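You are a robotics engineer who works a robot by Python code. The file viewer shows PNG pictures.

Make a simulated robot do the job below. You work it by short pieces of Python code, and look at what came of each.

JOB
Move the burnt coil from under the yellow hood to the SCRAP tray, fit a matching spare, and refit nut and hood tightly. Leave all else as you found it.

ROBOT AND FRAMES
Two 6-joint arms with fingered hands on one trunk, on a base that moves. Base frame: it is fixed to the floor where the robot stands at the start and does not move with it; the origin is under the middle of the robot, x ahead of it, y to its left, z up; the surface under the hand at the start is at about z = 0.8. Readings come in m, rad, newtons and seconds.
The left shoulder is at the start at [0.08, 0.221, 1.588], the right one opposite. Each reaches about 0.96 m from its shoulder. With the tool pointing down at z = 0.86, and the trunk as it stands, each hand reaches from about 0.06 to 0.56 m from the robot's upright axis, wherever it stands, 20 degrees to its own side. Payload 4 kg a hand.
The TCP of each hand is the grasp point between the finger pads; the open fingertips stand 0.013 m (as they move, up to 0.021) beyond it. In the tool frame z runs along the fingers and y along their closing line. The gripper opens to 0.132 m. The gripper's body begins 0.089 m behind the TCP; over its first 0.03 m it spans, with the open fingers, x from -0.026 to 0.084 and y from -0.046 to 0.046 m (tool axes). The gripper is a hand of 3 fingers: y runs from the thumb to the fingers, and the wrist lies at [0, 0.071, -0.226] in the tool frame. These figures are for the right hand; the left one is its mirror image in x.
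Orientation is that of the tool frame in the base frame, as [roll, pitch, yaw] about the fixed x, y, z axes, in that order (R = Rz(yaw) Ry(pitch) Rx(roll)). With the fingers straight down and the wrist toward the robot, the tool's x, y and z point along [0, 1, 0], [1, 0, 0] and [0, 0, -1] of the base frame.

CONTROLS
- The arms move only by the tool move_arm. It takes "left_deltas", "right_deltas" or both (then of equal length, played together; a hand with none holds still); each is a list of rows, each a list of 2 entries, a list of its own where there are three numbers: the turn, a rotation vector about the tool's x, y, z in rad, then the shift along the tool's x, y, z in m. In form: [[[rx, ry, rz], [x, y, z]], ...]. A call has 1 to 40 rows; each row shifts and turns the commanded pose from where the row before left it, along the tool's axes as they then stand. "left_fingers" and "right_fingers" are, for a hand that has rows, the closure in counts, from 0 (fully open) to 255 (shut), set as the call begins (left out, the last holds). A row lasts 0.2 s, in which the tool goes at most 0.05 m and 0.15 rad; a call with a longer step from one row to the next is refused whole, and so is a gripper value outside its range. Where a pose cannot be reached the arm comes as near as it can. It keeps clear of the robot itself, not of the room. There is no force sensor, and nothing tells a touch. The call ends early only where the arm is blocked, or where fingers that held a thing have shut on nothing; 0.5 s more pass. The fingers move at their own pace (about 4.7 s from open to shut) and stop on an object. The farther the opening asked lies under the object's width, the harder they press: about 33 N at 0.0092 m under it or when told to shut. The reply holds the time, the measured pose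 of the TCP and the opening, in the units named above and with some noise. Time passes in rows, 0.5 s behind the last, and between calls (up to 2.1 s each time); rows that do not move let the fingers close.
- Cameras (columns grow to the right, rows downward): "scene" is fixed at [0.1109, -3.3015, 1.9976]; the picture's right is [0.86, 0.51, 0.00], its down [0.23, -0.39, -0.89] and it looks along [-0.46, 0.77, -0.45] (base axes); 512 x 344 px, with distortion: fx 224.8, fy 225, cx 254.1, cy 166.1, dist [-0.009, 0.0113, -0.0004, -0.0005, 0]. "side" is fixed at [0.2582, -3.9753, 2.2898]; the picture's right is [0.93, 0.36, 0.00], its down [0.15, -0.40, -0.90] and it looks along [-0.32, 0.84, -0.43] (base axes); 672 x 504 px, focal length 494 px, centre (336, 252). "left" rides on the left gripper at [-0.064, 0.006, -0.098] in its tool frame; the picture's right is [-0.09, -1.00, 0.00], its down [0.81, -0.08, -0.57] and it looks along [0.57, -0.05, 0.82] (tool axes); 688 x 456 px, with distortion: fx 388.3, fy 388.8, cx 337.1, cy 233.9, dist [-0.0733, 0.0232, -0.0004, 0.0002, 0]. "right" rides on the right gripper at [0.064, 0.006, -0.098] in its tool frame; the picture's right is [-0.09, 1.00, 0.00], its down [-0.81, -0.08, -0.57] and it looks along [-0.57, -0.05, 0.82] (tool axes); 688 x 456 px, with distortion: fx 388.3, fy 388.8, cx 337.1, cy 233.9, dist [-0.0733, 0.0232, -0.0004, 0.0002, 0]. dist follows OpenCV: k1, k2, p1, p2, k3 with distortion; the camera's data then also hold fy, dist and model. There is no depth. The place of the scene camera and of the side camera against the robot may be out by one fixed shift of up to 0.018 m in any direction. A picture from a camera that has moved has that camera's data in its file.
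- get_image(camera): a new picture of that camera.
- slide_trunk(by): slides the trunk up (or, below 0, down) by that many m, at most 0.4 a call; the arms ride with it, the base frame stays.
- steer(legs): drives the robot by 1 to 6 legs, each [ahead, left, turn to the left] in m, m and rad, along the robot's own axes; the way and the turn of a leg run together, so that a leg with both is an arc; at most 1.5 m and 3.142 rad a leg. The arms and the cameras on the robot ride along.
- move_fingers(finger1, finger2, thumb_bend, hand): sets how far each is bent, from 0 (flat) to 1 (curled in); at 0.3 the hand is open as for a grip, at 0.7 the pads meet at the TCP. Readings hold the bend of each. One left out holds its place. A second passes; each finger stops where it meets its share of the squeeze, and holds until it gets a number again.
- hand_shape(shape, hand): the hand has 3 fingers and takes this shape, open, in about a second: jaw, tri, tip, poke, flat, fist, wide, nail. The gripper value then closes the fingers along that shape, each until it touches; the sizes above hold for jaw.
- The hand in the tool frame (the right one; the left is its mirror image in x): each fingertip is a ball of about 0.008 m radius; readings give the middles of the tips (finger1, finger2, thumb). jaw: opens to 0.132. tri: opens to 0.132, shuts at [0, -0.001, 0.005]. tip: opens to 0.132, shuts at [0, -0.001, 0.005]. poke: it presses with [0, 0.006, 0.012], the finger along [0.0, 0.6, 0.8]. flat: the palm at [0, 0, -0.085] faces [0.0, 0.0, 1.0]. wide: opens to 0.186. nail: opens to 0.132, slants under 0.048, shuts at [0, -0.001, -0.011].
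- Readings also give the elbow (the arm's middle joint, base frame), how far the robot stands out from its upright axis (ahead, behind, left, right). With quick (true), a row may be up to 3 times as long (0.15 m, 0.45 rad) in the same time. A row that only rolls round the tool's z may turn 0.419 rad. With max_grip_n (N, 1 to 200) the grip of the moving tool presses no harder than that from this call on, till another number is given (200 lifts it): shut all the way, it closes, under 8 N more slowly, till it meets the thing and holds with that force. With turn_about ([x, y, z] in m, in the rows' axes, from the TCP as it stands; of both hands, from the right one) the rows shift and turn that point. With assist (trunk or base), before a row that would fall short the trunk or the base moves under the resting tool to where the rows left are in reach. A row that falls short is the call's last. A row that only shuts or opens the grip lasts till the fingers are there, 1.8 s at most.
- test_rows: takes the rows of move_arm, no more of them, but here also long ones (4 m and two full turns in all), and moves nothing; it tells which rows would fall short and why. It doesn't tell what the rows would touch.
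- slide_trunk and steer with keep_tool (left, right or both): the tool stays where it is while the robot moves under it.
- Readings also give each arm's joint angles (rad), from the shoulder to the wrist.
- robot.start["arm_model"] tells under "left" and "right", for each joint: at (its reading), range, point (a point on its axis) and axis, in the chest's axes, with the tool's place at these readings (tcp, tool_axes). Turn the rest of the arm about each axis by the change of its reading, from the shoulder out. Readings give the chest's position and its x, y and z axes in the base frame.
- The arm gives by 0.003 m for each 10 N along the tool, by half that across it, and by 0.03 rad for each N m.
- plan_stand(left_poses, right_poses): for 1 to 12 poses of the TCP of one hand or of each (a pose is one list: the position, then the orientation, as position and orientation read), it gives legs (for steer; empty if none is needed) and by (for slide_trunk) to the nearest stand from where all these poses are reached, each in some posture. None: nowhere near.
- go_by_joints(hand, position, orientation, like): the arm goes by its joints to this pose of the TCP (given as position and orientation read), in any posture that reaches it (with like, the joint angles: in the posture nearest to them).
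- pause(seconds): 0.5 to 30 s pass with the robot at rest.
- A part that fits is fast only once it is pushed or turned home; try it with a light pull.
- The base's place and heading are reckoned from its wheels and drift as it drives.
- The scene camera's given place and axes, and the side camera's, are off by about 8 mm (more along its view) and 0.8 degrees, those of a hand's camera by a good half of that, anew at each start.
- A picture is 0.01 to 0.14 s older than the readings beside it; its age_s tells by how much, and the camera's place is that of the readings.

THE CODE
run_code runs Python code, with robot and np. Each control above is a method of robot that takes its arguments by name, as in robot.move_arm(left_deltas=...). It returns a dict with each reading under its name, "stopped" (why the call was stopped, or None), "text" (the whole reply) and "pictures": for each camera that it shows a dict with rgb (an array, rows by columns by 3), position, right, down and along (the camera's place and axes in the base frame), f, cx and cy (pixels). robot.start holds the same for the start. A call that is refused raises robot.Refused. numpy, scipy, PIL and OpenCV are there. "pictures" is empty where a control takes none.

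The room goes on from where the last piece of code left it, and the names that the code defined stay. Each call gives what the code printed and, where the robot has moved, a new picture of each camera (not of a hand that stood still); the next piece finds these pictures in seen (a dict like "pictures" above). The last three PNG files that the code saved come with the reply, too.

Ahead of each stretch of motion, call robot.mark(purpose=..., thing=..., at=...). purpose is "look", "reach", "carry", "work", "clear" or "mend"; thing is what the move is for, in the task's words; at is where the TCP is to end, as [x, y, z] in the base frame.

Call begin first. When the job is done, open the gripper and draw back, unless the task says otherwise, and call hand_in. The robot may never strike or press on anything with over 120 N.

Request:
begin()

```text
The code runs in /workdir/runs/start0.
clock: 0.0
left_position: [0.5631, 0.0614, 0.9486]
left_orientation: [-3.14, -0.001, 1.569]
left_grip_width: 0.1316
left_shape: jaw
left_bend: [0.3, 0.3, 0.3]
left_fingertips: [[-0.0125, 0.0738, 0.0051], [0.0124, 0.0738, 0.0055], [0.0003, -0.0753, 0.0039]]
left_joint angles: [-0.281, 0.653, 0.0, 0.616, 0.192, -1.941, 0.288]
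left_elbow: [0.3242, 0.1512, 1.3107]
right_position: [0.5322, -0.4035, 0.9481]
right_orientation: [3.139, 0.002, 1.57]
right_grip_width: 0.1317
right_shape: jaw
right_bend: [0.3, 0.3, 0.3]
right_fingertips: [[0.012, 0.0735, 0.0046], [-0.0117, 0.0734, 0.0048], [-0.0002, -0.0747, 0.0038]]
right_joint angles: [0.339, 0.529, 0.0, 0.834, -0.239, -2.018, -0.368]
right_elbow: [0.289, -0.2966, 1.282]
trunk travel left (down, up): [-0.84, 0.0]
robot x, y, heading: [-0.0048, 0.0014, -0.002]
stands out: [0.697, 0.29, 0.308, 0.455]
chest position: [0.0057, -0.0006, 1.5871]
chest axes: [[1.0, 0.0, -0.0032], [0.0, 1.0, 0.0009], [0.0032, -0.0009, 1.0]]
at 0 s; pictures: scene, right, left, side
```

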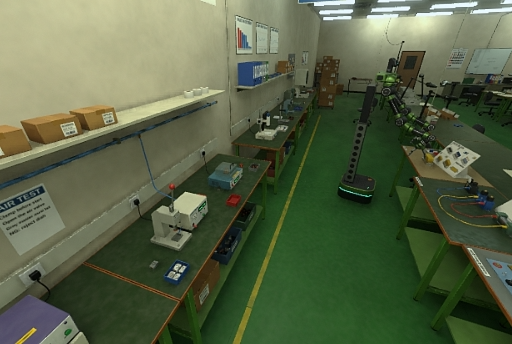

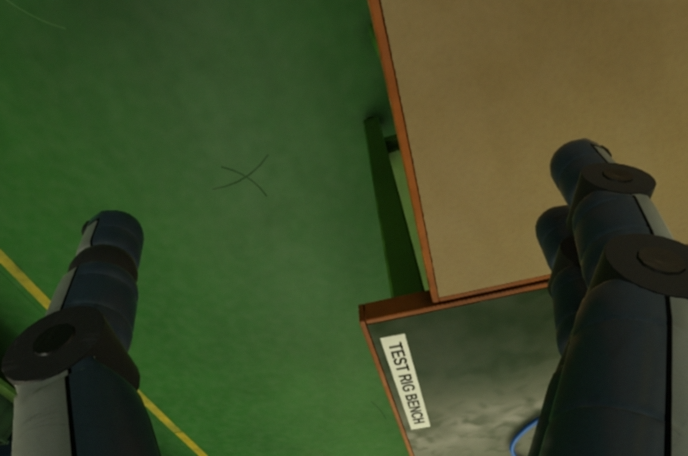

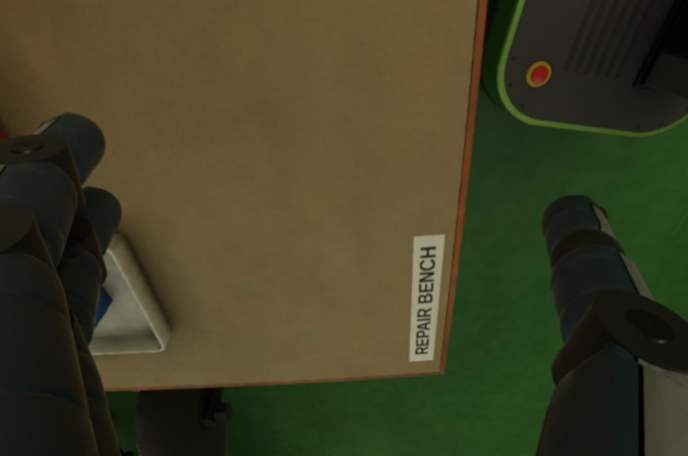

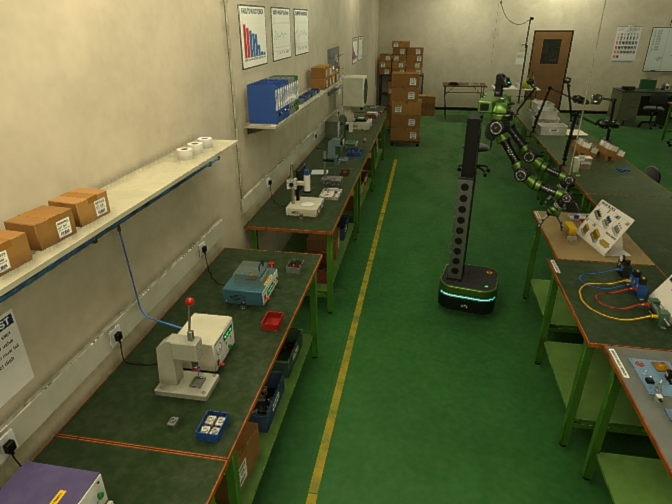

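```python
from PIL import Image
import cv2, json
print(robot.start.keys())
P=robot.start['pictures']
for k,v in P.items():
    print(k,{a:(b if a!='rgb' else b.shape) for a,b in v.items()})
print(robot.start['arm_model'])
def crop(p,box,s,name):
    im=Image.fromarray(p['rgb'] if isinstance(p,dict) else p).crop(box)
    im=im.resize((int(im.width*s),int(im.height*s)),Image.LANCZOS); im.save(name)
crop(P['side'],(500,150,672,330),6,'a.png')
crop(P['scene'],(380,110,512,240),8,'b.png')
```

```text
dict_keys(['stopped', 'text', 'clock', 'left_position', 'left_orientation', 'left_grip_width', 'left_shape', 'left_bend', 'left_fingertips', 'left_joint angles', 'left_elbow', 'right_position', 'right_orientation', 'right_grip_width', 'right_shape', 'right_bend', 'right_fingertips', 'right_joint angles', 'right_elbow', 'trunk travel left (down, up)', 'robot x, y, heading', 'stands out', 'chest position', 'chest axes', 'pictures', 'arm_model'])
scene {'position': array([ 0.1109, -3.3015,  1.9976]), 'right': array([0.8604, 0.5096, 0.    ]), 'down': array([ 0.2288, -0.3863, -0.8936]), 'along': array([-0.4554,  0.7688, -0.449 ]), 'f': 224.8, 'cx': 254.1, 'cy': 166.1, 'fy': 225.0, 'dist': array([-0.009 ,  0.0113, -0.0004, -0.0005,  0.    ]), 'model': 'radial', 'age_s': 0.093, 'rgb': (344, 512, 3)}
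right {'position': array([ 0.5377, -0.3395,  1.0464]), 'right': array([ 9.958e-01, -9.110e-02,  2.000e-04]), 'down': array([-0.0746, -0.8149,  0.5749]), 'along': array([-0.0523, -0.5725, -0.8182]), 'f': 388.3, 'cx': 337.1, 'cy': 233.9, 'fy': 388.8, 'dist': array([-0.0733,  0.0232, -0.0004,  0.0002,  0.    ]), 'model': 'radial', 'age_s': 0.126, 'rgb': (456, 688, 3)}
left {'position': array([ 0.569 , -0.0027,  1.0457]), 'right': array([-0.9957, -0.0921,  0.0013]), 'down': array([-0.0745,  0.8137,  0.5765]), 'along': array([-0.0542,  0.574 , -0.817 ]), 'f': 388.3, 'cx': 337.1, 'cy': 233.9, 'fy': 388.8, 'dist': array([-0.0733,  0.0232, -0.0004,  0.0002,  0.    ]), 'model': 'radial', 'age_s': 0.099, 'rgb': (456, 688, 3)}
side {'position': array([ 0.2582, -3.9753,  2.2898]), 'right': array([0.9339, 0.3575, 0.    ]), 'down': array([ 0.1537, -0.4015, -0.9029]), 'along': array([-0.3228,  0.8432, -0.4299]), 'f': 493.9, 'cx': 336.0, 'cy': 252.0, 'age_s': 0.122, 'rgb': (504, 672, 3)}
{'left': {'at': [-0.28082, 0.65345, 0.0, 0.6168, 0.19164, -1.94046, 0.28798], 'range': [[-1.8675, 1.8675], [-1.15192, 2.16421], [0.0, 0.0], [0.03491, 2.56563], [-2.86234, 2.86234], [-2.00713, 2.00713], [-3.00197, 3.00197]], 'point': [[0.0745, 0.2224, 0.1038], [0.0749, 0.2223, 0.0002], [0.1409, 0.2033, -0.0889], [0.3237, 0.1505, -0.2736], [0.4136, 0.1246, -0.3419], [0.6273, 0.0629, -0.41], [0.5826, 0.0629, -0.4639]], 'axis': [[-0.0032, 0.0009, 1.0], [-0.2772, -0.9608, 0.0], [0.0, 0.0, 0.0], [-0.2772, -0.9608, 0.0], [-0.9187, 0.2651, 0.2928], [-0.2186, -0.9587, 0.1821], [0.6387, 0.0005, 0.7695]], 'slides': [False, False, False, False, False, False, False], 'tcp': [0.5578, 0.0628, -0.636], 'tool_axes': [[0.0001, 1.0, -0.0007], [1.0, -0.0001, 0.0053], [0.0053, -0.0007, -1.0]]}, 'right': {'at': [0.33824, 0.52953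, 0.0, 0.83462, -0.23841, -2.01795, -0.36879], 'range': [[-1.8675, 1.8675], [-1.15192, 2.16421], [0.0, 0.0], [0.03491, 2.56563], [-2.86234, 2.86234], [-2.00713, 2.00713], [-3.00197, 3.00197]], 'point': [[0.0745, -0.2192, 0.1042], [0.0749, -0.2193, 0.0006], [0.1288, -0.2383, -0.0963], [0.2854, -0.2933, -0.3031], [0.3793, -0.3263, -0.3624], [0.5942, -0.4019, -0.4093], [0.5496, -0.402, -0.4633]], 'axis': [[0.0032, -0.0009, -1.0], [-0.3318, -0.9433, -0.0002], [0.0, 0.0, 0.0], [-0.3318, -0.9433, -0.0002], [0.9239, -0.325, -0.2019], [-0.2775, -0.9325, 0.2311], [-0.6369, -0.0015, -0.7709]], 'slides': [False, False, False, False, False, False, False], 'tcp': [0.5252, -0.4023, -0.6355], 'tool_axes': [[-0.0005, 1.0, -0.0016], [1.0, 0.0005, 0.0077], [0.0077, -0.0016, -1.0]]}}
at 0 s; pictures: a.png, b.png
```

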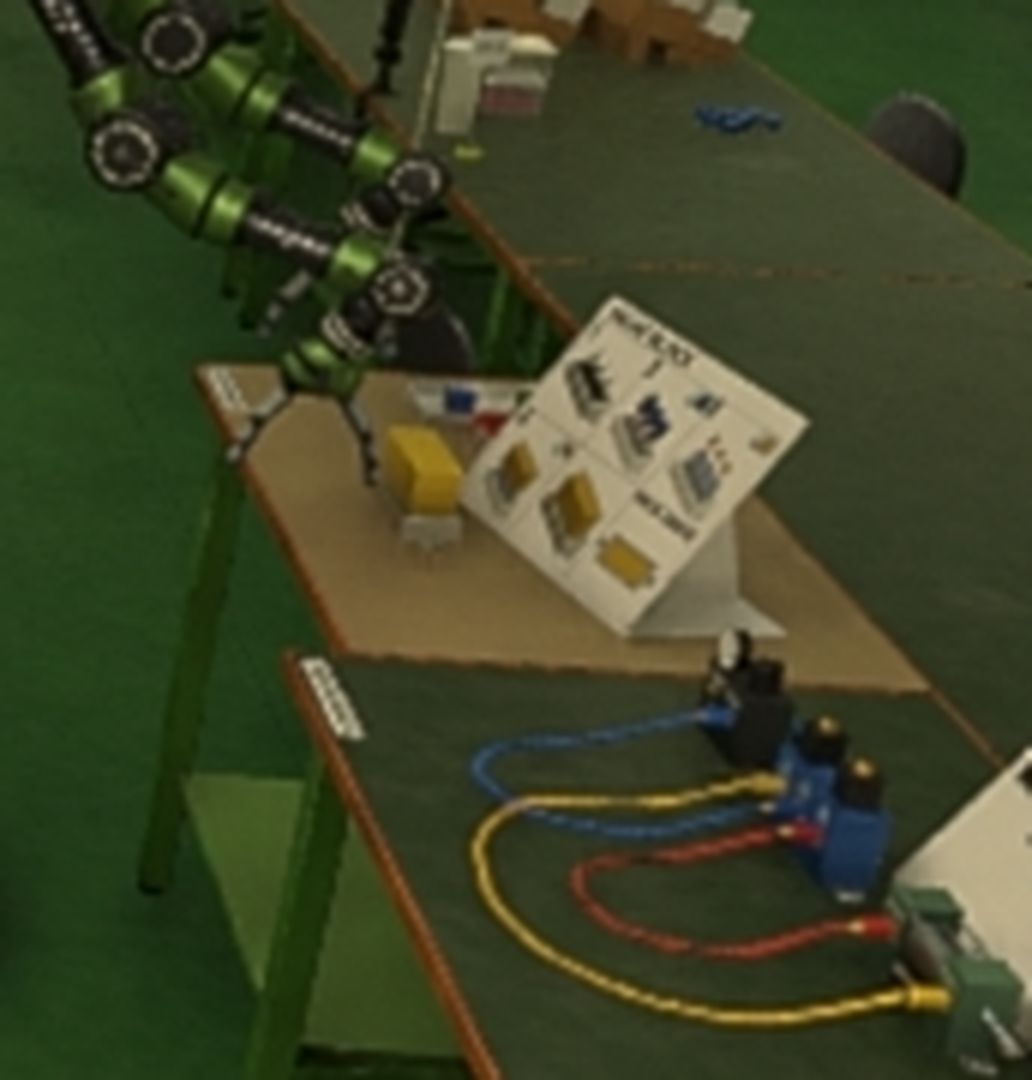

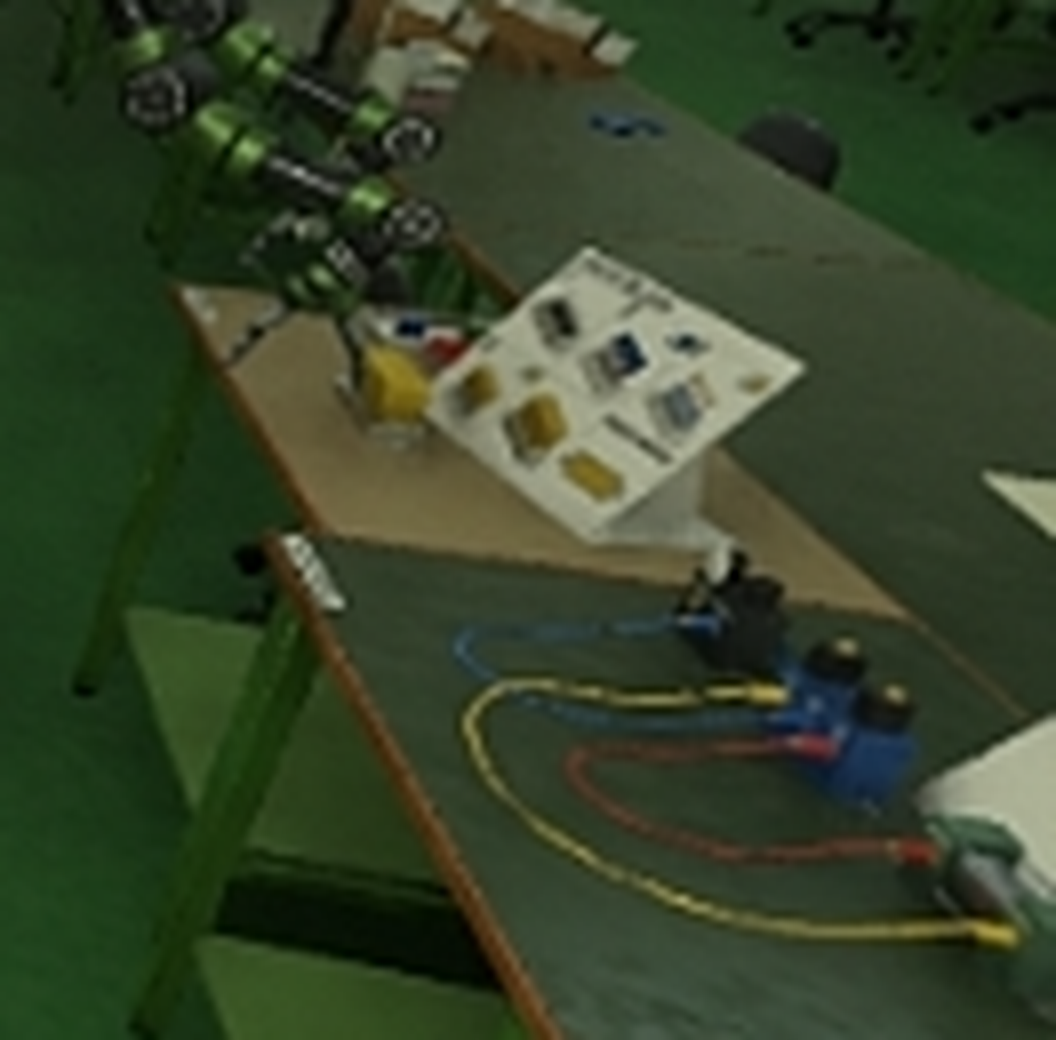

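```python
from scipy.spatial.transform import Rotation as Rot
np.set_printoptions(precision=4,suppress=True,linewidth=160)
def KD(p):
    K=np.array([[p['f'],0,p['cx']],[0,p.get('fy',p['f']),p['cy']],[0,0,1.]])
    return K,np.array(p.get('dist',np.zeros(5)),float)
def RC(p): return np.array([p['right'],p['down'],p['along']],float).T
def ray(p,uv):
    K,D=KD(p)
    x=cv2.undistortPointsIter(np.array([[uv]],float),K,D,None,None,(3,50,1e-9))[0,0]
    d=RC(p)@np.array([x[0],x[1],1]); return np.array(p['position'],float),d/np.linalg.norm(d)
def onz(p,uv,z):
    o,d=ray(p,uv); return o+d*(z-o[2])/d[2]
def proj(p,X):
    K,D=KD(p); X=np.atleast_2d(np.array(X,float))
    Xc=(X-np.array(p['position']))@RC(p)
    return cv2.projectPoints(Xc,np.zeros(3),np.zeros(3),K,D)[0][:,0]
def tri(obs):
    A=np.zeros((3,3));b=np.zeros(3)
    for p,uv in obs:
        o,d=ray(p,uv);M=np.eye(3)-np.outer(d,d);A+=M;b+=M@o
    X=np.linalg.solve(A,b)
    return X,[np.round(proj(p,X)[0]-uv,1) for p,uv in obs]
S=lambda x,y:(500+x/6-.5,150+y/6-.5)
C=lambda x,y:(380+x/8-.5,110+y/8-.5)
for n,a,b in [('table far-left',(197,368),(175,285)),('table near',(345,655),(325,535)),('card top l',(615,295),(590,245)),('card top r',(810,420),(805,368)),('card bot r',(625,635),(590,540)),('card bot l',(462,490),(425,410)),('hood',(420,460),(392,385))]:
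    print(n,tri([(P['side'],S(*a)),(P['scene'],C(*b))]),onz(P['side'],S(*a),.8),onz(P['scene'],C(*b),.8))
for n,a in [('base near',(430,550)),('red',(490,430)),('blue',(460,405)),('tabnear far',(930,690))]:
    print(n,onz(P['side'],S(*a),.8))
for uv in [(445,375),(488,0),(168,350),(120,235),(3,135),(100,390)]: print(uv,onz(P['left'],uv,.8))
for uv in [(435,303),(370,0),(550,280)]: print(uv,onz(P['right'],uv,.8))
```

```text
table far-left (array([0.393 , 0.1894, 0.8588]), [array([-1. , -2.3]), array([0.5, 1.4])]) [0.4079 0.3044 0.8   ] [0.4006 0.4309 0.8   ]
table near (array([ 0.5993, -0.4503,  0.7436]), [array([ 0.1, -2. ]), array([-0.2,  1.3])]) [ 0.5856 -0.613   0.8   ] [ 0.5807 -0.5441  0.8   ]
card top l (array([0.855 , 0.0097, 1.0772]), [array([-0.6, -2. ]), array([0.3, 1.3])]) [0.9913 0.8611 0.8   ] [1.0847 1.0775 0.8   ]
card top r (array([ 1.0455, -0.2661,  1.0349]), [array([-0.2, -1.5]), array([0., 1.])]) [1.1891 0.3904 0.8   ] [1.2816 0.5169 0.8   ]
card bot r (array([ 0.9116, -0.2962,  0.7524]), [array([ 0. , -1.8]), array([-0.2,  1.1])]) [ 0.8882 -0.4413  0.8   ] [ 0.8866 -0.3792  0.8   ]
card bot l (array([ 0.7361, -0.0148,  0.7993]), [array([-0.1, -1.2]), array([-0. ,  0.8])]) [ 0.7353 -0.0429  0.8   ] [0.738  0.0107 0.8   ]
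hood (array([ 0.673 , -0.0832,  0.8562]), [array([-0.1, -1. ]), array([-0. ,  0.6])]) [0.6891 0.0471 0.8   ] [0.7022 0.0986 0.8   ]
base near [ 0.6887 -0.2617  0.8   ]
red [0.7814 0.1955 0.8   ]
blue [0.7485 0.2813 0.8   ]
tabnear far [ 1.1905 -0.4755  0.8   ]
(445, 375) [0.4216 0.3421 0.8   ]
(488, 0) [0.4837 0.0038 0.8   ]
(168, 350) [0.7089 0.3276 0.8   ]
(120, 235) [0.724  0.1867 0.8   ]
(3, 135) [0.7876 0.1086 0.8   ]
(100, 390) [0.8007 0.4102 0.8   ]
(435, 303) [ 0.6022 -0.5949  0.8   ]
(370, 0) [ 0.5545 -0.3559  0.8   ]
(550, 280) [ 0.7012 -0.5774  0.8   ]
at 0 s; pictures: none, as the robot has not moved
```

```python
from scipy.optimize import least_squares
from scipy.spatial.transform import Slerp
AM=robot.start['arm_model']
last=dict(robot.start)
def upd(r):
    global last
    last=dict(last); last.update(r); return r
def pose(h,r=None):
    r=r or last
    return np.array(r[h+'_position'],float),Rot.from_euler('xyz',r[h+'_orientation']).as_matrix()
def fkc(h,q):
    m=AM[h];R=np.eye(3);t=np.zeros(3);pts=[]
    for i in range(7):
        a=np.array(m['axis'][i]);p=np.array(m['point'][i]);pts.append(R@p+t)
        if i==2: continue
        Ri=Rot.from_rotvec(a/np.linalg.norm(a)*(q[i]-m['at'][i])).as_matrix()
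        t=R@(p-Ri@p)+t;R=R@Ri
    return R@np.array(m['tcp'])+t,R@np.array(m['tool_axes']).T,pts
def chest(r=None):
    r=r or last
    return np.array(r['chest position']),np.array(r['chest axes']).T
def fk(h,q,ch=None):
    c,Rc=ch or chest();p,R,pts=fkc(h,q);return c+Rc@p,Rc@R,[c+Rc@x for x in pts]
idx=[0,1,3,4,5,6]
def ik(h,p,R,q0=None,ch=None):
    q0=np.array(last[h+'_joint angles'] if q0 is None else q0,float);rg=np.array(AM[h]['range'])[idx]
    def f(x):
        q=np.zeros(7);q[idx]=x;a,b,_=fk(h,q,ch)
        return np.r_[a-p,0.3*Rot.from_matrix(b@R.T).as_rotvec()]
    s=least_squares(f,np.clip(q0[idx],rg[:,0]+1e-4,rg[:,1]-1e-4),bounds=(rg[:,0],rg[:,1]))
    q=np.zeros(7);q[idx]=s.x;return q,np.linalg.norm(s.fun)
def Rd(yaw,tilt=0,tx=0):
    return (Rot.from_euler('xyz',[np.pi,0,np.radians(yaw)])*Rot.from_euler('y',np.radians(tilt))*Rot.from_euler('x',np.radians(tx))).as_matrix()
def eul(R): return Rot.from_matrix(R).as_euler('xyz').tolist()
def rows_between(p0,R0,wps,step=0.04,astep=0.13):
    rows=[]
    for w in wps:
        p1,R1=np.array(w[0],float),w[1]; st=w[2] if len(w)>2 else step
        rv=Rot.from_matrix(R0.T@R1).as_rotvec()
        n=max(1,int(np.ceil(np.linalg.norm(p1-p0)/st-1e-6)),int(np.ceil(np.linalg.norm(rv)/astep-1e-6)))
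        Rk=R0
        for k in range(n):
            rows.append([(rv/n).tolist(),(Rk.T@(p1-p0)/n).tolist()]);Rk=Rk@Rot.from_rotvec(rv/n).as_matrix()
        p0,R0=p1,R1
    return rows
for h in ['left','right']:
    print(fk(h,last[h+'_joint angles'])[:2])
for h,p in [('left',[.58,.06,1.05]),('right',[.58,-.28,1.05]),('left',[.68,-.13,.87]),('right',[.68,-.13,.87]),('left',[.78,.25,.83]),('right',[.78,.25,.83])]:
    q=None
    for yaw in (range(90,-200,-30) if h=='left' else range(90,380,30)):
        q,e=ik(h,np.array(p),Rd(yaw),q);print(h,p,yaw,q.round(2),round(e,4))
```

```text
(array([0.5607, 0.0628, 0.949 ]), array([[ 0.0003,  1.    ,  0.0003],
       [ 1.    , -0.0003,  0.0003],
       [ 0.0003,  0.0003, -1.    ]]))
(array([ 0.5282, -0.4027,  0.9492]), array([[ 0.0008,  1.    ,  0.0032],
       [ 1.    , -0.0008, -0.0014],
       [-0.0014,  0.0032, -1.    ]]))
left [0.58, 0.06, 1.05] 90 [-0.28  0.93  0.    0.34  0.19 -2.01  0.29] 0.0397
left [0.58, 0.06, 1.05] 60 [-0.34  1.07  0.    0.03 -0.12 -1.87 -0.18] 0.0372
left [0.58, 0.06, 1.05] 30 [-0.4   1.07  0.    0.03 -0.41 -1.78 -0.6 ] 0.0478
left [0.58, 0.06, 1.05] 0 [-0.44  1.05  0.    0.03 -0.62 -1.59 -0.98] 0.0682
left [0.58, 0.06, 1.05] -30 [-0.46  1.04  0.    0.03 -0.75 -1.33 -1.36] 0.0948
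left [0.58, 0.06, 1.05] -60 [-0.44  1.03  0.    0.03 -0.74 -1.02 -1.8 ] 0.1219
left [0.58, 0.06, 1.05] -90 [-0.37  1.03  0.    0.03 -0.43 -0.71 -2.5 ] 0.1412
left [0.58, 0.06, 1.05] -120 [-0.4   1.01  0.    0.03 -0.21 -0.6  -3.  ] 0.1581
left [0.58, 0.06, 1.05] -150 [-0.53  0.92  0.    0.03 -0.5  -0.41 -3.  ] 0.2255
left [0.58, 0.06, 1.05] -180 [-0.17  1.04  0.    0.03 -2.38  1.27 -1.71] 0.1002
right [0.58, -0.28, 1.05] 90 [ 0.1   0.96  0.    0.24 -0.07 -2.01 -0.11] 0.0539
right [0.58, -0.28, 1.05] 120 [ 0.05  0.73  0.    0.67 -0.4  -2.01 -0.66] 0.056
right [0.58, -0.28, 1.05] 150 [-0.    0.43  0.    1.28 -0.66 -2.01 -1.25] 0.0032
right [0.58, -0.28, 1.05] 180 [-0.02  0.33  0.    1.44 -0.71 -1.74 -1.68] 0.0
right [0.58, -0.28, 1.05] 210 [-0.    0.23  0.    1.58 -0.6  -1.44 -2.13] 0.0
right [0.58, -0.28, 1.05] 240 [ 0.06  0.16  0.    1.67 -0.31 -1.21 -2.66] 0.0
right [0.58, -0.28, 1.05] 270 [ 0.02  0.13  0.    1.69 -0.13 -1.11 -3.  ] 0.0586
right [0.58, -0.28, 1.05] 300 [-0.17  0.04  0.    1.69 -0.28 -0.95 -3.  ] 0.1869
right [0.58, -0.28, 1.05] 330 [-0.34 -0.16  0.    1.62 -0.63 -0.48 -3.  ] 0.2998
right [0.58, -0.28, 1.05] 360 [ 0.26  0.38  0.    1.37 -2.43  1.87 -1.65] 0.0
left [0.68, -0.13, 0.87] 90 [-0.49  0.86  0.    0.21  0.31 -1.44  0.39] 0.1483
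left [0.68, -0.13, 0.87] 60 [-0.53  0.87  0.    0.21  0.   -1.5   0.01] 0.1537
left [0.68, -0.13, 0.87] 30 [-0.57  0.86  0.    0.21 -0.3  -1.44 -0.38] 0.1486
left [0.68, -0.13, 0.87] 0 [-0.6   0.85  0.    0.21 -0.56 -1.29 -0.73] 0.1341
left [0.68, -0.13, 0.87] -30 [-0.62  0.83  0.    0.21 -0.77 -1.06 -1.07] 0.1135
left [0.68, -0.13, 0.87] -60 [-0.61  0.81  0.    0.21 -0.91 -0.76 -1.4 ] 0.0917
left [0.68, -0.13, 0.87] -90 [-0.58  0.79  0.    0.21 -0.88 -0.44 -1.86] 0.0747
left [0.68, -0.13, 0.87] -120 [-0.54  0.79  0.    0.2  -0.13 -0.21 -3.  ] 0.0683
left [0.68, -0.13, 0.87] -150 [-0.48  0.79  0.    0.21 -2.27  0.43 -1.27] 0.0744
left [0.68, -0.13, 0.87] -180 [-0.45  0.8   0.    0.21 -2.23  0.76 -1.73] 0.0912
right [0.68, -0.13, 0.87] 90 [-0.13  0.82  0.    0.21  0.09 -1.55  0.11] 0.0935
right [0.68, -0.13, 0.87] 120 [-0.18  0.82  0.    0.21 -0.21 -1.53 -0.27] 0.0912
right [0.68, -0.13, 0.87] 150 [-0.23  0.8   0.    0.21 -0.49 -1.4  -0.64] 0.079
right [0.68, -0.13, 0.87] 180 [-0.25  0.78  0.    0.21 -0.71 -1.19 -0.97] 0.0595
right [0.68, -0.13, 0.87] 210 [-0.26  0.76  0.    0.21 -0.88 -0.91 -1.3 ] 0.0369
right [0.68, -0.13, 0.87] 240 [-0.23  0.74  0.    0.21 -0.92 -0.57 -1.69] 0.0168
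right [0.68, -0.13, 0.87] 270 [-0.17  0.73  0.    0.21 -0.43 -0.26 -2.6 ] 0.006
right [0.68, -0.13, 0.87] 300 [-0.1   0.73  0.    0.21 -2.36  0.38 -1.07] 0.0091
right [0.68, -0.13, 0.87] 330 [-0.06  0.75  0.    0.21 -2.22  0.72 -1.64] 0.0247
right [0.68, -0.13, 0.87] 360 [-0.04  0.77  0.    0.21 -2.33  1.04 -1.99] 0.0467
left [0.78, 0.25, 0.83] 90 [ 0.04  0.83  0.    0.21 -0.02 -1.42 -0.03] 0.1767
left [0.78, 0.25, 0.83] 60 [-0.    0.82  0.    0.21 -0.32 -1.36 -0.39] 0.1709
left [0.78, 0.25, 0.83] 30 [-0.03  0.81  0.    0.21 -0.59 -1.21 -0.74] 0.1564
left [0.78, 0.25, 0.83] 0 [-0.04  0.79  0.    0.21 -0.81 -0.97 -1.05] 0.1367
left [0.78, 0.25, 0.83] -30 [-0.03  0.76  0.    0.21 -0.96 -0.69 -1.37] 0.1164
left [0.78, 0.25, 0.83] -60 [-0.    0.75  0.    0.21 -0.96 -0.37 -1.8 ] 0.1013
left [0.78, 0.25, 0.83] -90 [ 0.02  0.75  0.    0.2  -0.16 -0.14 -3.  ] 0.097
left [0.78, 0.25, 0.83] -120 [ 0.09  0.75  0.    0.21 -2.16  0.42 -1.43] 0.1031
left [0.78, 0.25, 0.83] -150 [ 0.12  0.77  0.    0.21 -2.2   0.73 -1.82] 0.1194
left [0.78, 0.25, 0.83] -180 [ 0.12  0.79  0.    0.21 -2.36  1.01 -2.14] 0.1399
right [0.78, 0.25, 0.83] 90 [-0.56  0.89  0.    0.21  0.35 -1.27  0.41] 0.2706
right [0.78, 0.25, 0.83] 120 [-0.59  0.89  0.    0.21  0.04 -1.34  0.05] 0.2768
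right [0.78, 0.25, 0.83] 150 [-0.62  0.89  0.    0.21 -0.27 -1.3  -0.32] 0.2731
right [0.78, 0.25, 0.83] 180 [-0.64  0.88  0.    0.21 -0.55 -1.16 -0.67] 0.2604
right [0.78, 0.25, 0.83] 210 [-0.65  0.86  0.    0.21 -0.79 -0.94 -0.99] 0.2421
right [0.78, 0.25, 0.83] 240 [-0.65  0.84  0.    0.21 -0.96 -0.68 -1.3 ] 0.2228
right [0.78, 0.25, 0.83] 270 [-0.63  0.83  0.    0.21 -1.01 -0.39 -1.68] 0.2077
right [0.78, 0.25, 0.83] 300 [-0.6   0.82  0.    0.21 -0.29 -0.14 -2.8 ] 0.2011
right [0.78, 0.25, 0.83] 330 [-0.56  0.83  0.    0.21 -2.17  0.31 -1.32] 0.205
right [0.78, 0.25, 0.83] 360 [-0.54  0.84  0.    0.21 -2.15  0.61 -1.76] 0.2183
at 0 s; pictures: none, as the robot has not moved
```

```python
cmd={h:pose(h) for h in ['left','right']}
shots=[]
def show(r,hs=('left','right')):
    print('t',r.get('clock'),'stopped',r.get('stopped'))
    for h in hs:
        if h+'_position' in r: print(h,r[h+'_position'],np.degrees(r[h+'_orientation']).round(1),'w',r[h+'_grip_width'],'bend',r[h+'_bend'],'q',r[h+'_joint angles'])
def go(h,wps,fingers=None,step=0.04,astep=0.13,hold=0,test=False,**kw):
    p0,R0=cmd[h]
    rows=rows_between(p0,R0,wps,step,astep)+[[[0,0,0],[0,0,0]]]*hold
    a={h+'_deltas':rows}
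    if test:
        r=robot.test_rows(**a);print(r['text']);return r
    if fingers is not None:a[h+'_fingers']=int(fingers)
    r=upd(robot.move_arm(**a,**kw))
    if r['stopped']: print(r['text']); cmd[h]=pose(h)
    elif wps: cmd[h]=(np.array(wps[-1][0],float),wps[-1][1])
    show(r,[h]);return r
w=[([.54,-.27,1.0],Rd(191,-20))]
go('right',w,test=True)
robot.mark(purpose='look',thing='yellow hood and its instruction card',at=w[0][0])
r=go('right',w)
print(r['text'],r['pictures'].keys())
```

```text
every row is in reach
right fingertips at the last pose, as now bent (base frame): [[0.514, -0.199, 0.993], [0.536, -0.195, 1.001], [0.553, -0.343, 0.997]]
t 4.3 stopped None
right [0.5381, -0.2691, 1.0008] [ 179.8   20.1 -169.2] w 0.1317 bend [0.3, 0.3, 0.3] q [-0.017, -0.044, 0.0, 1.733, -0.656, -1.286, -1.557]
clock: 4.3
left_position: [0.5642, 0.0619, 0.947]
left_orientation: [-3.14, -0.001, 1.569]
left_grip_width: 0.1316
left_shape: jaw
left_bend: [0.3, 0.3, 0.3]
left_fingertips: [[-0.0125, 0.0738, 0.0051], [0.0124, 0.0738, 0.0055], [0.0003, -0.0753, 0.0039]]
left_joint angles: [-0.281, 0.66, 0.0, 0.604, 0.19, -1.936, 0.286]
left_elbow: [0.3289, 0.148, 1.3138]
right_position: [0.5381, -0.2691, 1.0008]
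right_orientation: [3.138, 0.35, -2.953]
right_grip_width: 0.1317
right_shape: jaw
right_bend: [0.3, 0.3, 0.3]
right_fingertips: [[0.012, 0.0735, 0.0046], [-0.0117, 0.0734, 0.0048], [-0.0002, -0.0747, 0.0038]]
right_joint angles: [-0.017, -0.044, 0.0, 1.733, -0.656, -1.286, -1.557]
right_elbow: [0.1038, -0.2189, 1.2101]
right joints allow a turn about the tool's z of: [1.396, -1.047]
trunk travel left (down, up): [-0.84, 0.0]
robot x, y, heading: [-0.0048, 0.0014, -0.002]
stands out: [0.697, 0.29, 0.309, 0.355]
chest position: [0.0035, -0.0005, 1.588]
chest axes: [[1.0, 0.0, -0.0026], [0.0, 1.0, 0.0005], [0.0026, -0.0005, 1.0]] dict_keys([])
at 4 s; pictures: scene, right, side
```

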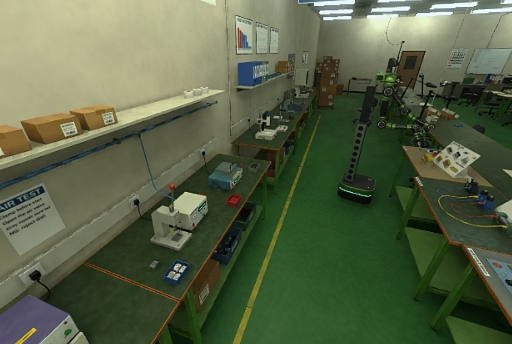

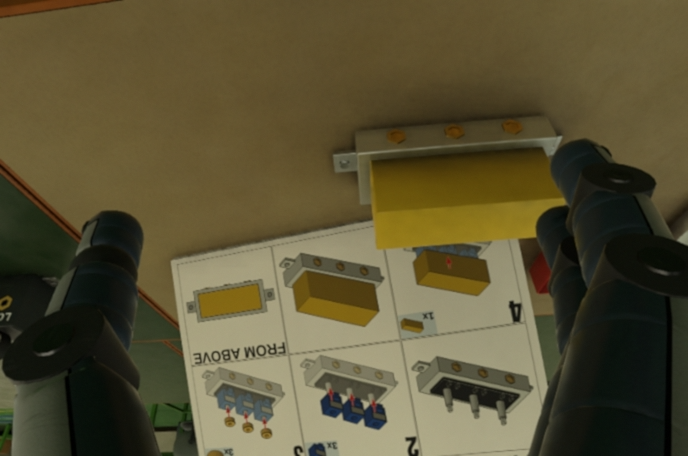

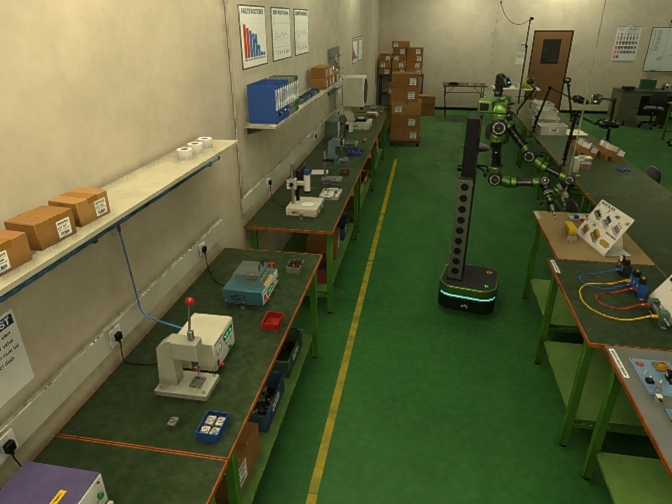

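```python
def snap(cam,n=4):
    ims=[];ps=[]
    for i in range(n):
        r=upd(robot.get_image(camera=cam));p=r['pictures'][cam];ims.append(p['rgb'].astype(float));ps.append(p)
    p=dict(p);p['rgbf']=np.mean(ims,0);p['rgb']=p['rgbf'].round().astype(np.uint8)
    for k in ['position','right','down','along']: p[k]=np.mean([x[k] for x in ps],0)
    if cam in('left','right'):p['tcp']=pose(cam)
    shots.append(p);return p
from PIL import ImageDraw
def zoom(p,box,s,name,gain=1.4,rot=False,grid=20,pts=None,lines=None,gamma=1.0):
    a=p.get('rgbf',p['rgb']).astype(float)
    a=np.clip(255*(a*gain/255)**gamma,0,255).astype(np.uint8)
    im=Image.fromarray(a).crop(box);im=im.resize((int(im.width*s),int(im.height*s)),Image.BICUBIC)
    d=ImageDraw.Draw(im)
    T=lambda u:((u[0]-box[0]+.5)*s,(u[1]-box[1]+.5)*s)
    if pts is not None:
        for u in pts:
            x,y=T(u);d.ellipse([x-2,y-2,x+2,y+2],fill=(255,0,255))
    for L in (lines or []):
        d.line([T(u) for u in L],fill=(0,255,255),width=1)
    if rot: im=im.rotate(180)
    elif grid:
        for x in range(-(-box[0]//grid)*grid,box[2],grid):
            X=T((x,0))[0];d.line([X,0,X,8],fill='white');d.text((X+2,8),str(x),fill='white')
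        for y in range(-(-box[1]//grid)*grid,box[3],grid):
            Y=T((0,y))[1];d.line([0,Y,8,Y],fill='white');d.text((10,Y-5),str(y),fill='white')
    im.save(name)
A1=snap('right',6)
zoom(A1,(160,210,560,456),3.5,'a.png',rot=True)
zoom(A1,(320,100,600,270),5,'b.png')
print({k:v for k,v in A1.items() if 'rgb' not in k})
```

```text
{'position': array([ 0.4447, -0.281 ,  1.0718]), 'right': array([-0.1015,  0.9942,  0.0359]), 'down': array([0.574 , 0.029 , 0.8183]), 'along': array([ 0.8126,  0.1036, -0.5737]), 'f': 388.3, 'cx': 337.1, 'cy': 233.9, 'fy': 388.8, 'dist': array([-0.0733,  0.0232, -0.0004,  0.0002,  0.    ]), 'model': 'radial', 'age_s': 0.122, 'tcp': (array([ 0.5381, -0.2691,  1.0008]), array([[-0.9227, -0.1887,  0.3361],
       [-0.1761,  0.982 ,  0.0678],
       [-0.3429,  0.0034, -0.9394]]))}
at 4 s; pictures: a.png, b.png
```

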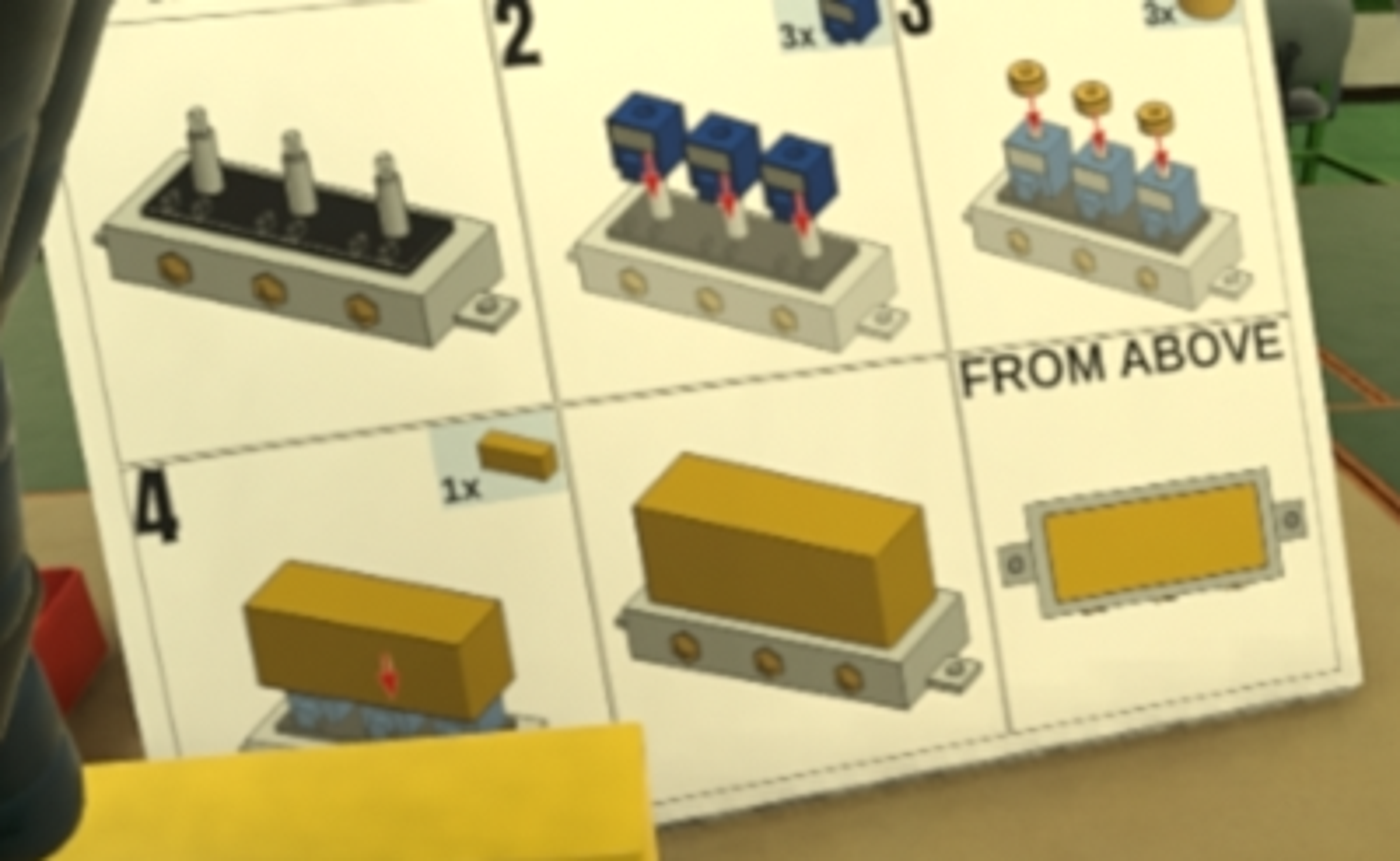

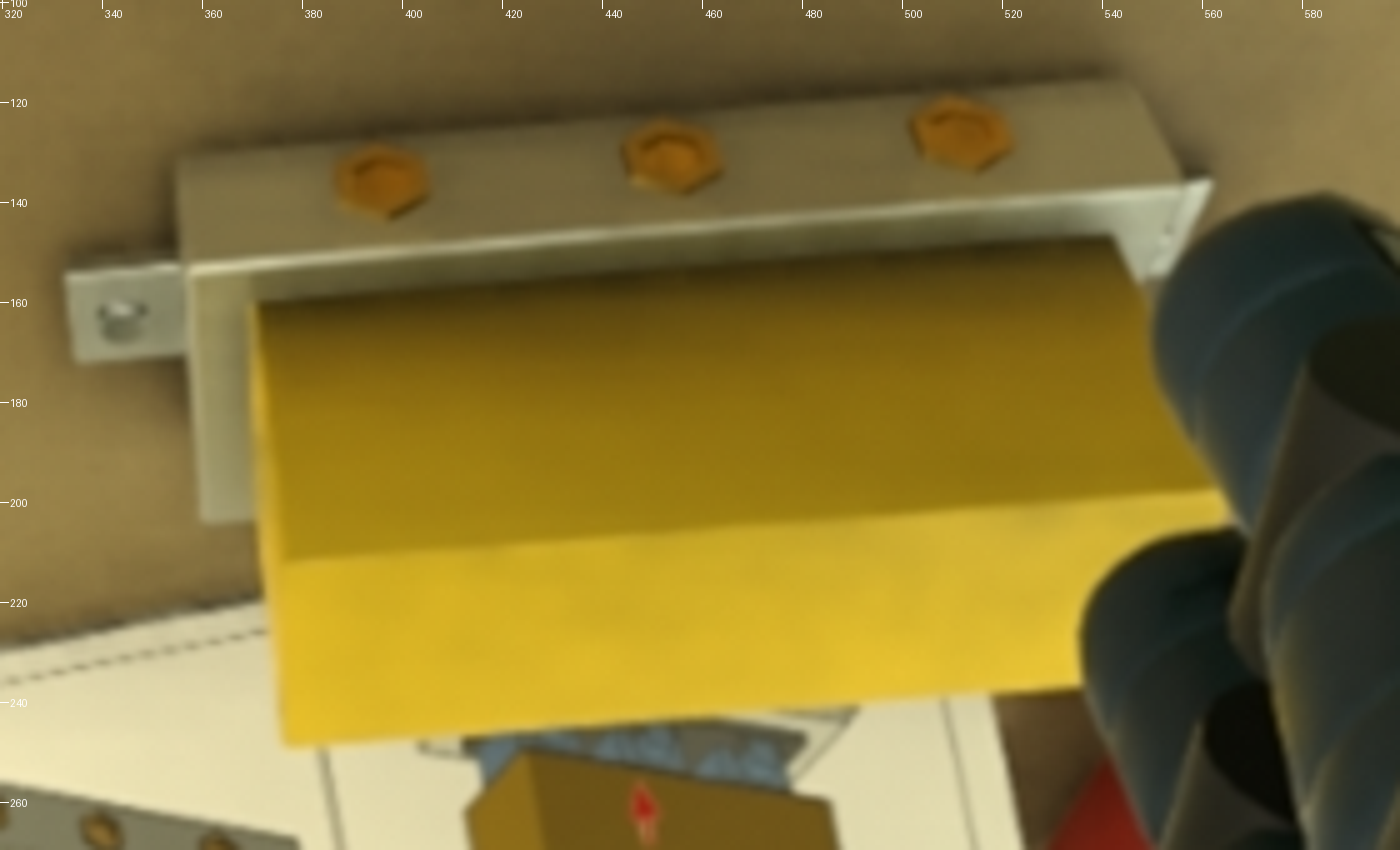

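```python
B=lambda x,y:(320+x/5-.5,100+y/5-.5)
b0=onz(A1,B(178,160),.8);b1=onz(A1,B(1125,78),.8);print(b0,b1,np.linalg.norm(b1-b0),np.degrees(np.arctan2(*(b1-b0)[[1,0]])))
for z in [.825,.83,.835,.84]:
    print(z,[onz(A1,B(*u),z) for u in [(188,268),(1183,185),(203,520),(255,303),(1113,237)]])
for z in [.88,.89,.895,.90,.91]:
    print(z,[onz(A1,B(*u),z) for u in [(285,562),(283,745),(1220,490),(1080,686)]])
for u in [(171,260),(372,220),(0,15),(120,0),(0,160),(80,240),(535,290),(531,268)]: print(u,onz(A1,u,.8))
Sd=snap('side',8)
zoom(Sd,(530,185,650,270),11,'a.png',gain=1.2,grid=10)
L0=snap('left',4)
zoom(L0,(0,100,250,400),4,'b.png')
```

```text
[ 0.6708 -0.232   0.8   ] [ 0.6383 -0.0666  0.8   ] 0.1684988998117101 101.11688669792656
0.825 [array([ 0.6733, -0.2315,  0.825 ]), array([ 0.6408, -0.0639,  0.825 ]), array([ 0.7405, -0.2188,  0.825 ]), array([ 0.6807, -0.2185,  0.825 ]), array([ 0.6533, -0.0701,  0.825 ])]
0.83 [array([ 0.6687, -0.2325,  0.83  ]), array([ 0.6369, -0.0683,  0.83  ]), array([ 0.7345, -0.22  ,  0.83  ]), array([ 0.6759, -0.2198,  0.83  ]), array([ 0.649 , -0.0744,  0.83  ])]
0.835 [array([ 0.664 , -0.2335,  0.835 ]), array([ 0.6329, -0.0727,  0.835 ]), array([ 0.7285, -0.2213,  0.835 ]), array([ 0.6711, -0.2211,  0.835 ]), array([ 0.6448, -0.0786,  0.835 ])]
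0.84 [array([ 0.6594, -0.2345,  0.84  ]), array([ 0.6289, -0.0771,  0.84  ]), array([ 0.7225, -0.2226,  0.84  ]), array([ 0.6664, -0.2223,  0.84  ]), array([ 0.6406, -0.0829,  0.84  ])]
0.88 [array([ 0.6842, -0.2179,  0.88  ]), array([ 0.7377, -0.2082,  0.88  ]), array([ 0.6567, -0.0698,  0.88  ]), array([ 0.7117, -0.064 ,  0.88  ])]
0.89 [array([ 0.6717, -0.2211,  0.89  ]), array([ 0.7224, -0.212 ,  0.89  ]), array([ 0.6457, -0.0808,  0.89  ]), array([ 0.6978, -0.0753,  0.89  ])]
0.895 [array([ 0.6655, -0.2228,  0.895 ]), array([ 0.7148, -0.2139,  0.895 ]), array([ 0.6401, -0.0863,  0.895 ]), array([ 0.6908, -0.081 ,  0.895 ])]
0.9 [array([ 0.6593, -0.2244,  0.9   ]), array([ 0.7072, -0.2158,  0.9   ]), array([ 0.6346, -0.0918,  0.9   ]), array([ 0.6838, -0.0866,  0.9   ])]
0.91 [array([ 0.6468, -0.2277,  0.91  ]), array([ 0.6919, -0.2196,  0.91  ]), array([ 0.6236, -0.1029,  0.91  ]), array([ 0.6699, -0.098 ,  0.91  ])]
(171, 260) [ 0.901  -0.4469  0.8   ]
(372, 220) [ 0.7995 -0.194   0.8   ]
(0, 15) [ 0.585  -0.4865  0.8   ]
(120, 0) [ 0.5703 -0.4023  0.8   ]
(0, 160) [ 0.7241 -0.5663  0.8   ]
(80, 240) [ 0.8589 -0.5479  0.8   ]
(535, 290) [0.9728 0.1096 0.8   ]
(531, 268) [0.9025 0.0637 0.8   ]
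at 4 s; pictures: a.png, b.png
```

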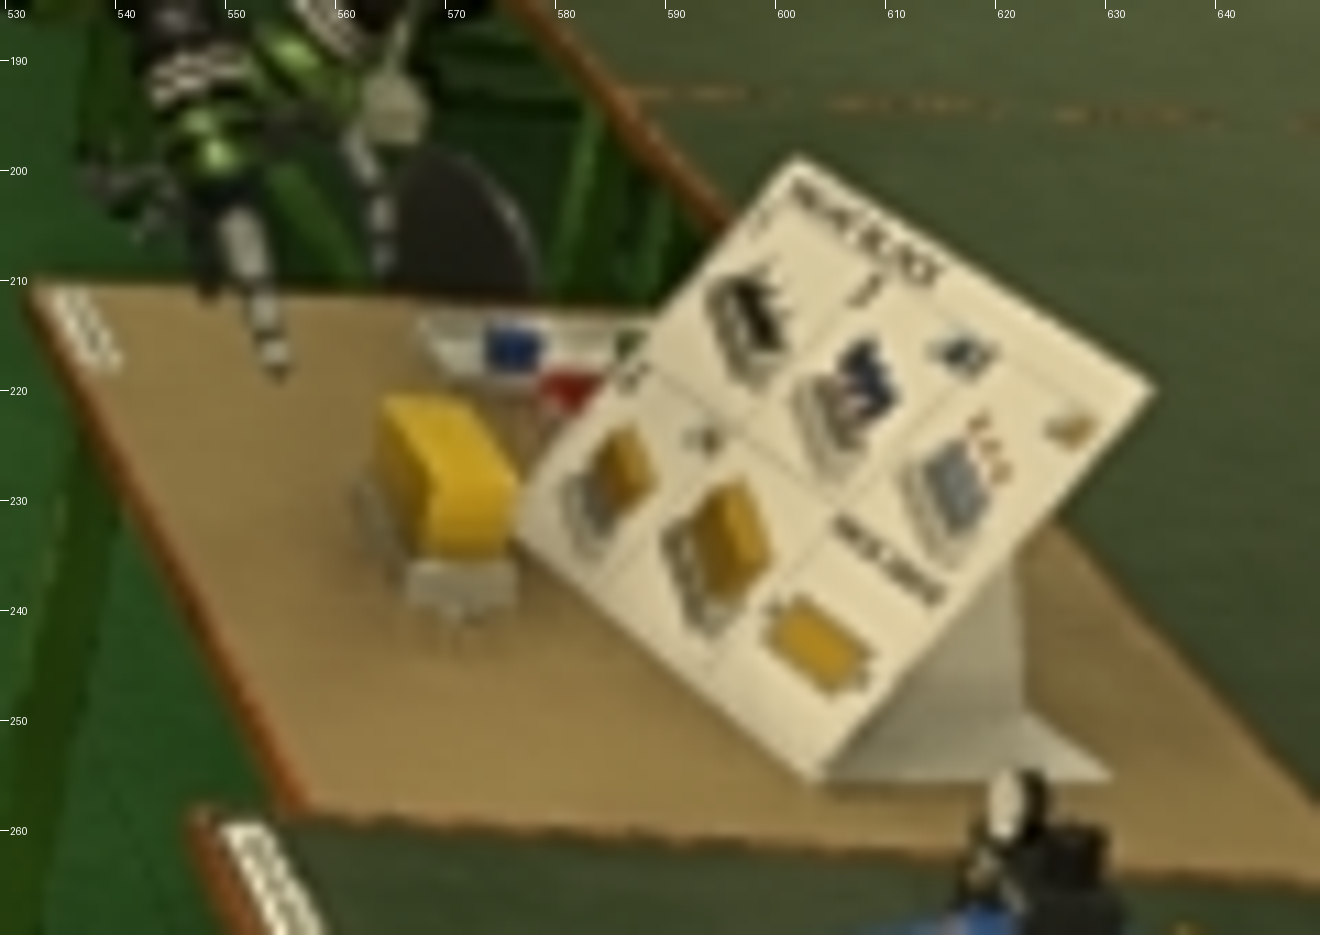

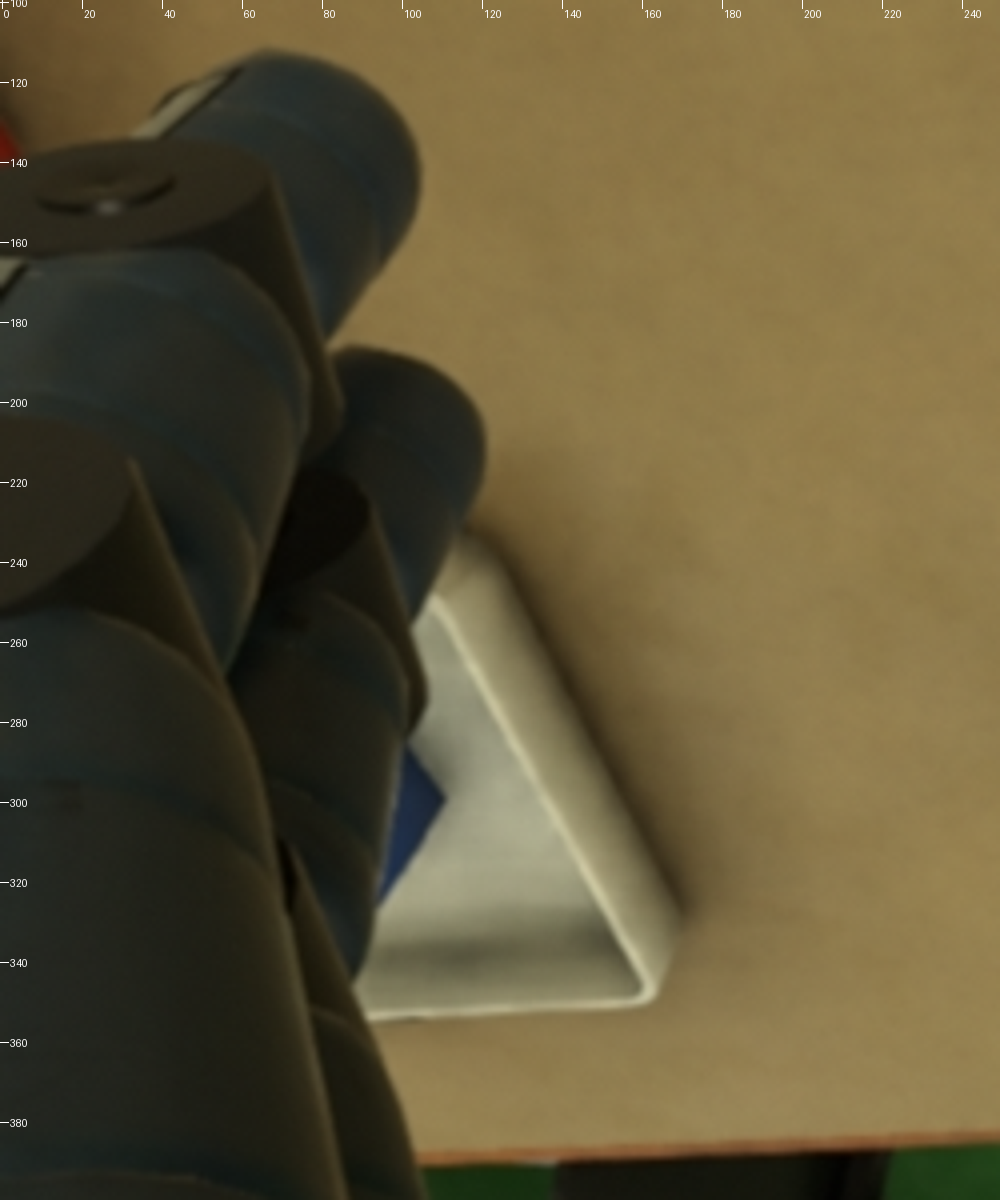

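```python
for u in [(523,0),(497,80),(525,120),(650,135)]: print([onz(L0,u,z) for z in (.2,.3)])
def ikg(h,p,R,ch=None):
    best=None
    s=1 if h=='left' else -1
    for q0 in ([0,.3,0,1.2,0,-1.7,0],[0,.3,0,1.2,.6*s,-1.3,1.6*s],[0,.3,0,1.2,.3*s,-.8,2.6*s]):
        q,e=ik(h,np.array(p,float),R,q0,ch)
        if best is None or e<best[1]:best=(q,e)
        if e<1e-4:break
    return best
def mkch(x,y,th,dz): return np.array([x,y,1.588+dz]),Rot.from_euler('z',th).as_matrix()
def yr(h,p,ch):
    out=''
    for yaw in (range(11,312,15) if h=='right' else range(191,-110,-15)):
        q,e=ikg(h,p,Rd(yaw),ch);out+='#' if e<5e-4 and q[3]>.35 else '.'
    return out
import time;t=time.time()
print('right yaw 11..311 ; left yaw 191..-109')
for dz in [0,-.08,-.16,-.24]:
    ch=mkch(.11,-.1,.194,dz);print('dz',dz)
    for h,p in [('right',[.688,-.143,.87]),('right',[.688,-.143,.95]),('left',[.688,-.143,.85]),('left',[.688,-.143,.93]),('left',[.78,.27,.83]),('left',[.88,.27,.83])]:
        print(h.ljust(6),p,yr(h,p,ch))
    if time.time()-t>60:break
```

```text
[array([0.2076, 0.0129, 0.2   ]), array([0.2505, 0.0112, 0.3   ])]
[array([0.2117, 0.1642, 0.2   ]), array([0.2541, 0.1446, 0.3   ])]
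[array([0.1204, 0.2419, 0.2   ]), array([0.1736, 0.213 , 0.3   ])]
[array([-0.1927,  0.2432,  0.2   ]), array([-0.1025,  0.2142,  0.3   ])]
right yaw 11..311 ; left yaw 191..-109
dz 0
right  [0.688, -0.143, 0.87] ###........##########
right  [0.688, -0.143, 0.95] ######..#############
left   [0.688, -0.143, 0.85] .....................
left   [0.688, -0.143, 0.93] #................#...
left   [0.78, 0.27, 0.83] .....................
left   [0.88, 0.27, 0.83] .....................
dz -0.08
right  [0.688, -0.143, 0.87] ######..#############
right  [0.688, -0.143, 0.95] ###........##########
left   [0.688, -0.143, 0.85] #................#...
left   [0.688, -0.143, 0.93] ####..........####...
left   [0.78, 0.27, 0.83] .....................
left   [0.88, 0.27, 0.83] .....................
dz -0.16
right  [0.688, -0.143, 0.87] ###........##########
right  [0.688, -0.143, 0.95] #............######.#
left   [0.688, -0.143, 0.85] ####..........####...
left   [0.688, -0.143, 0.93] ######......######...
left   [0.78, 0.27, 0.83] ...............###.##
left   [0.88, 0.27, 0.83] .....................
dz -0.24
right  [0.688, -0.143, 0.87] #............######.#
right  [0.688, -0.143, 0.95] ..............####..#
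left   [0.688, -0.143, 0.85] ######......######...
left   [0.688, -0.143, 0.93] ####..........####...
left   [0.78, 0.27, 0.83] ............######.##
left   [0.88, 0.27, 0.83] .....................
at 4 s; pictures: none, as the robot has not moved
```

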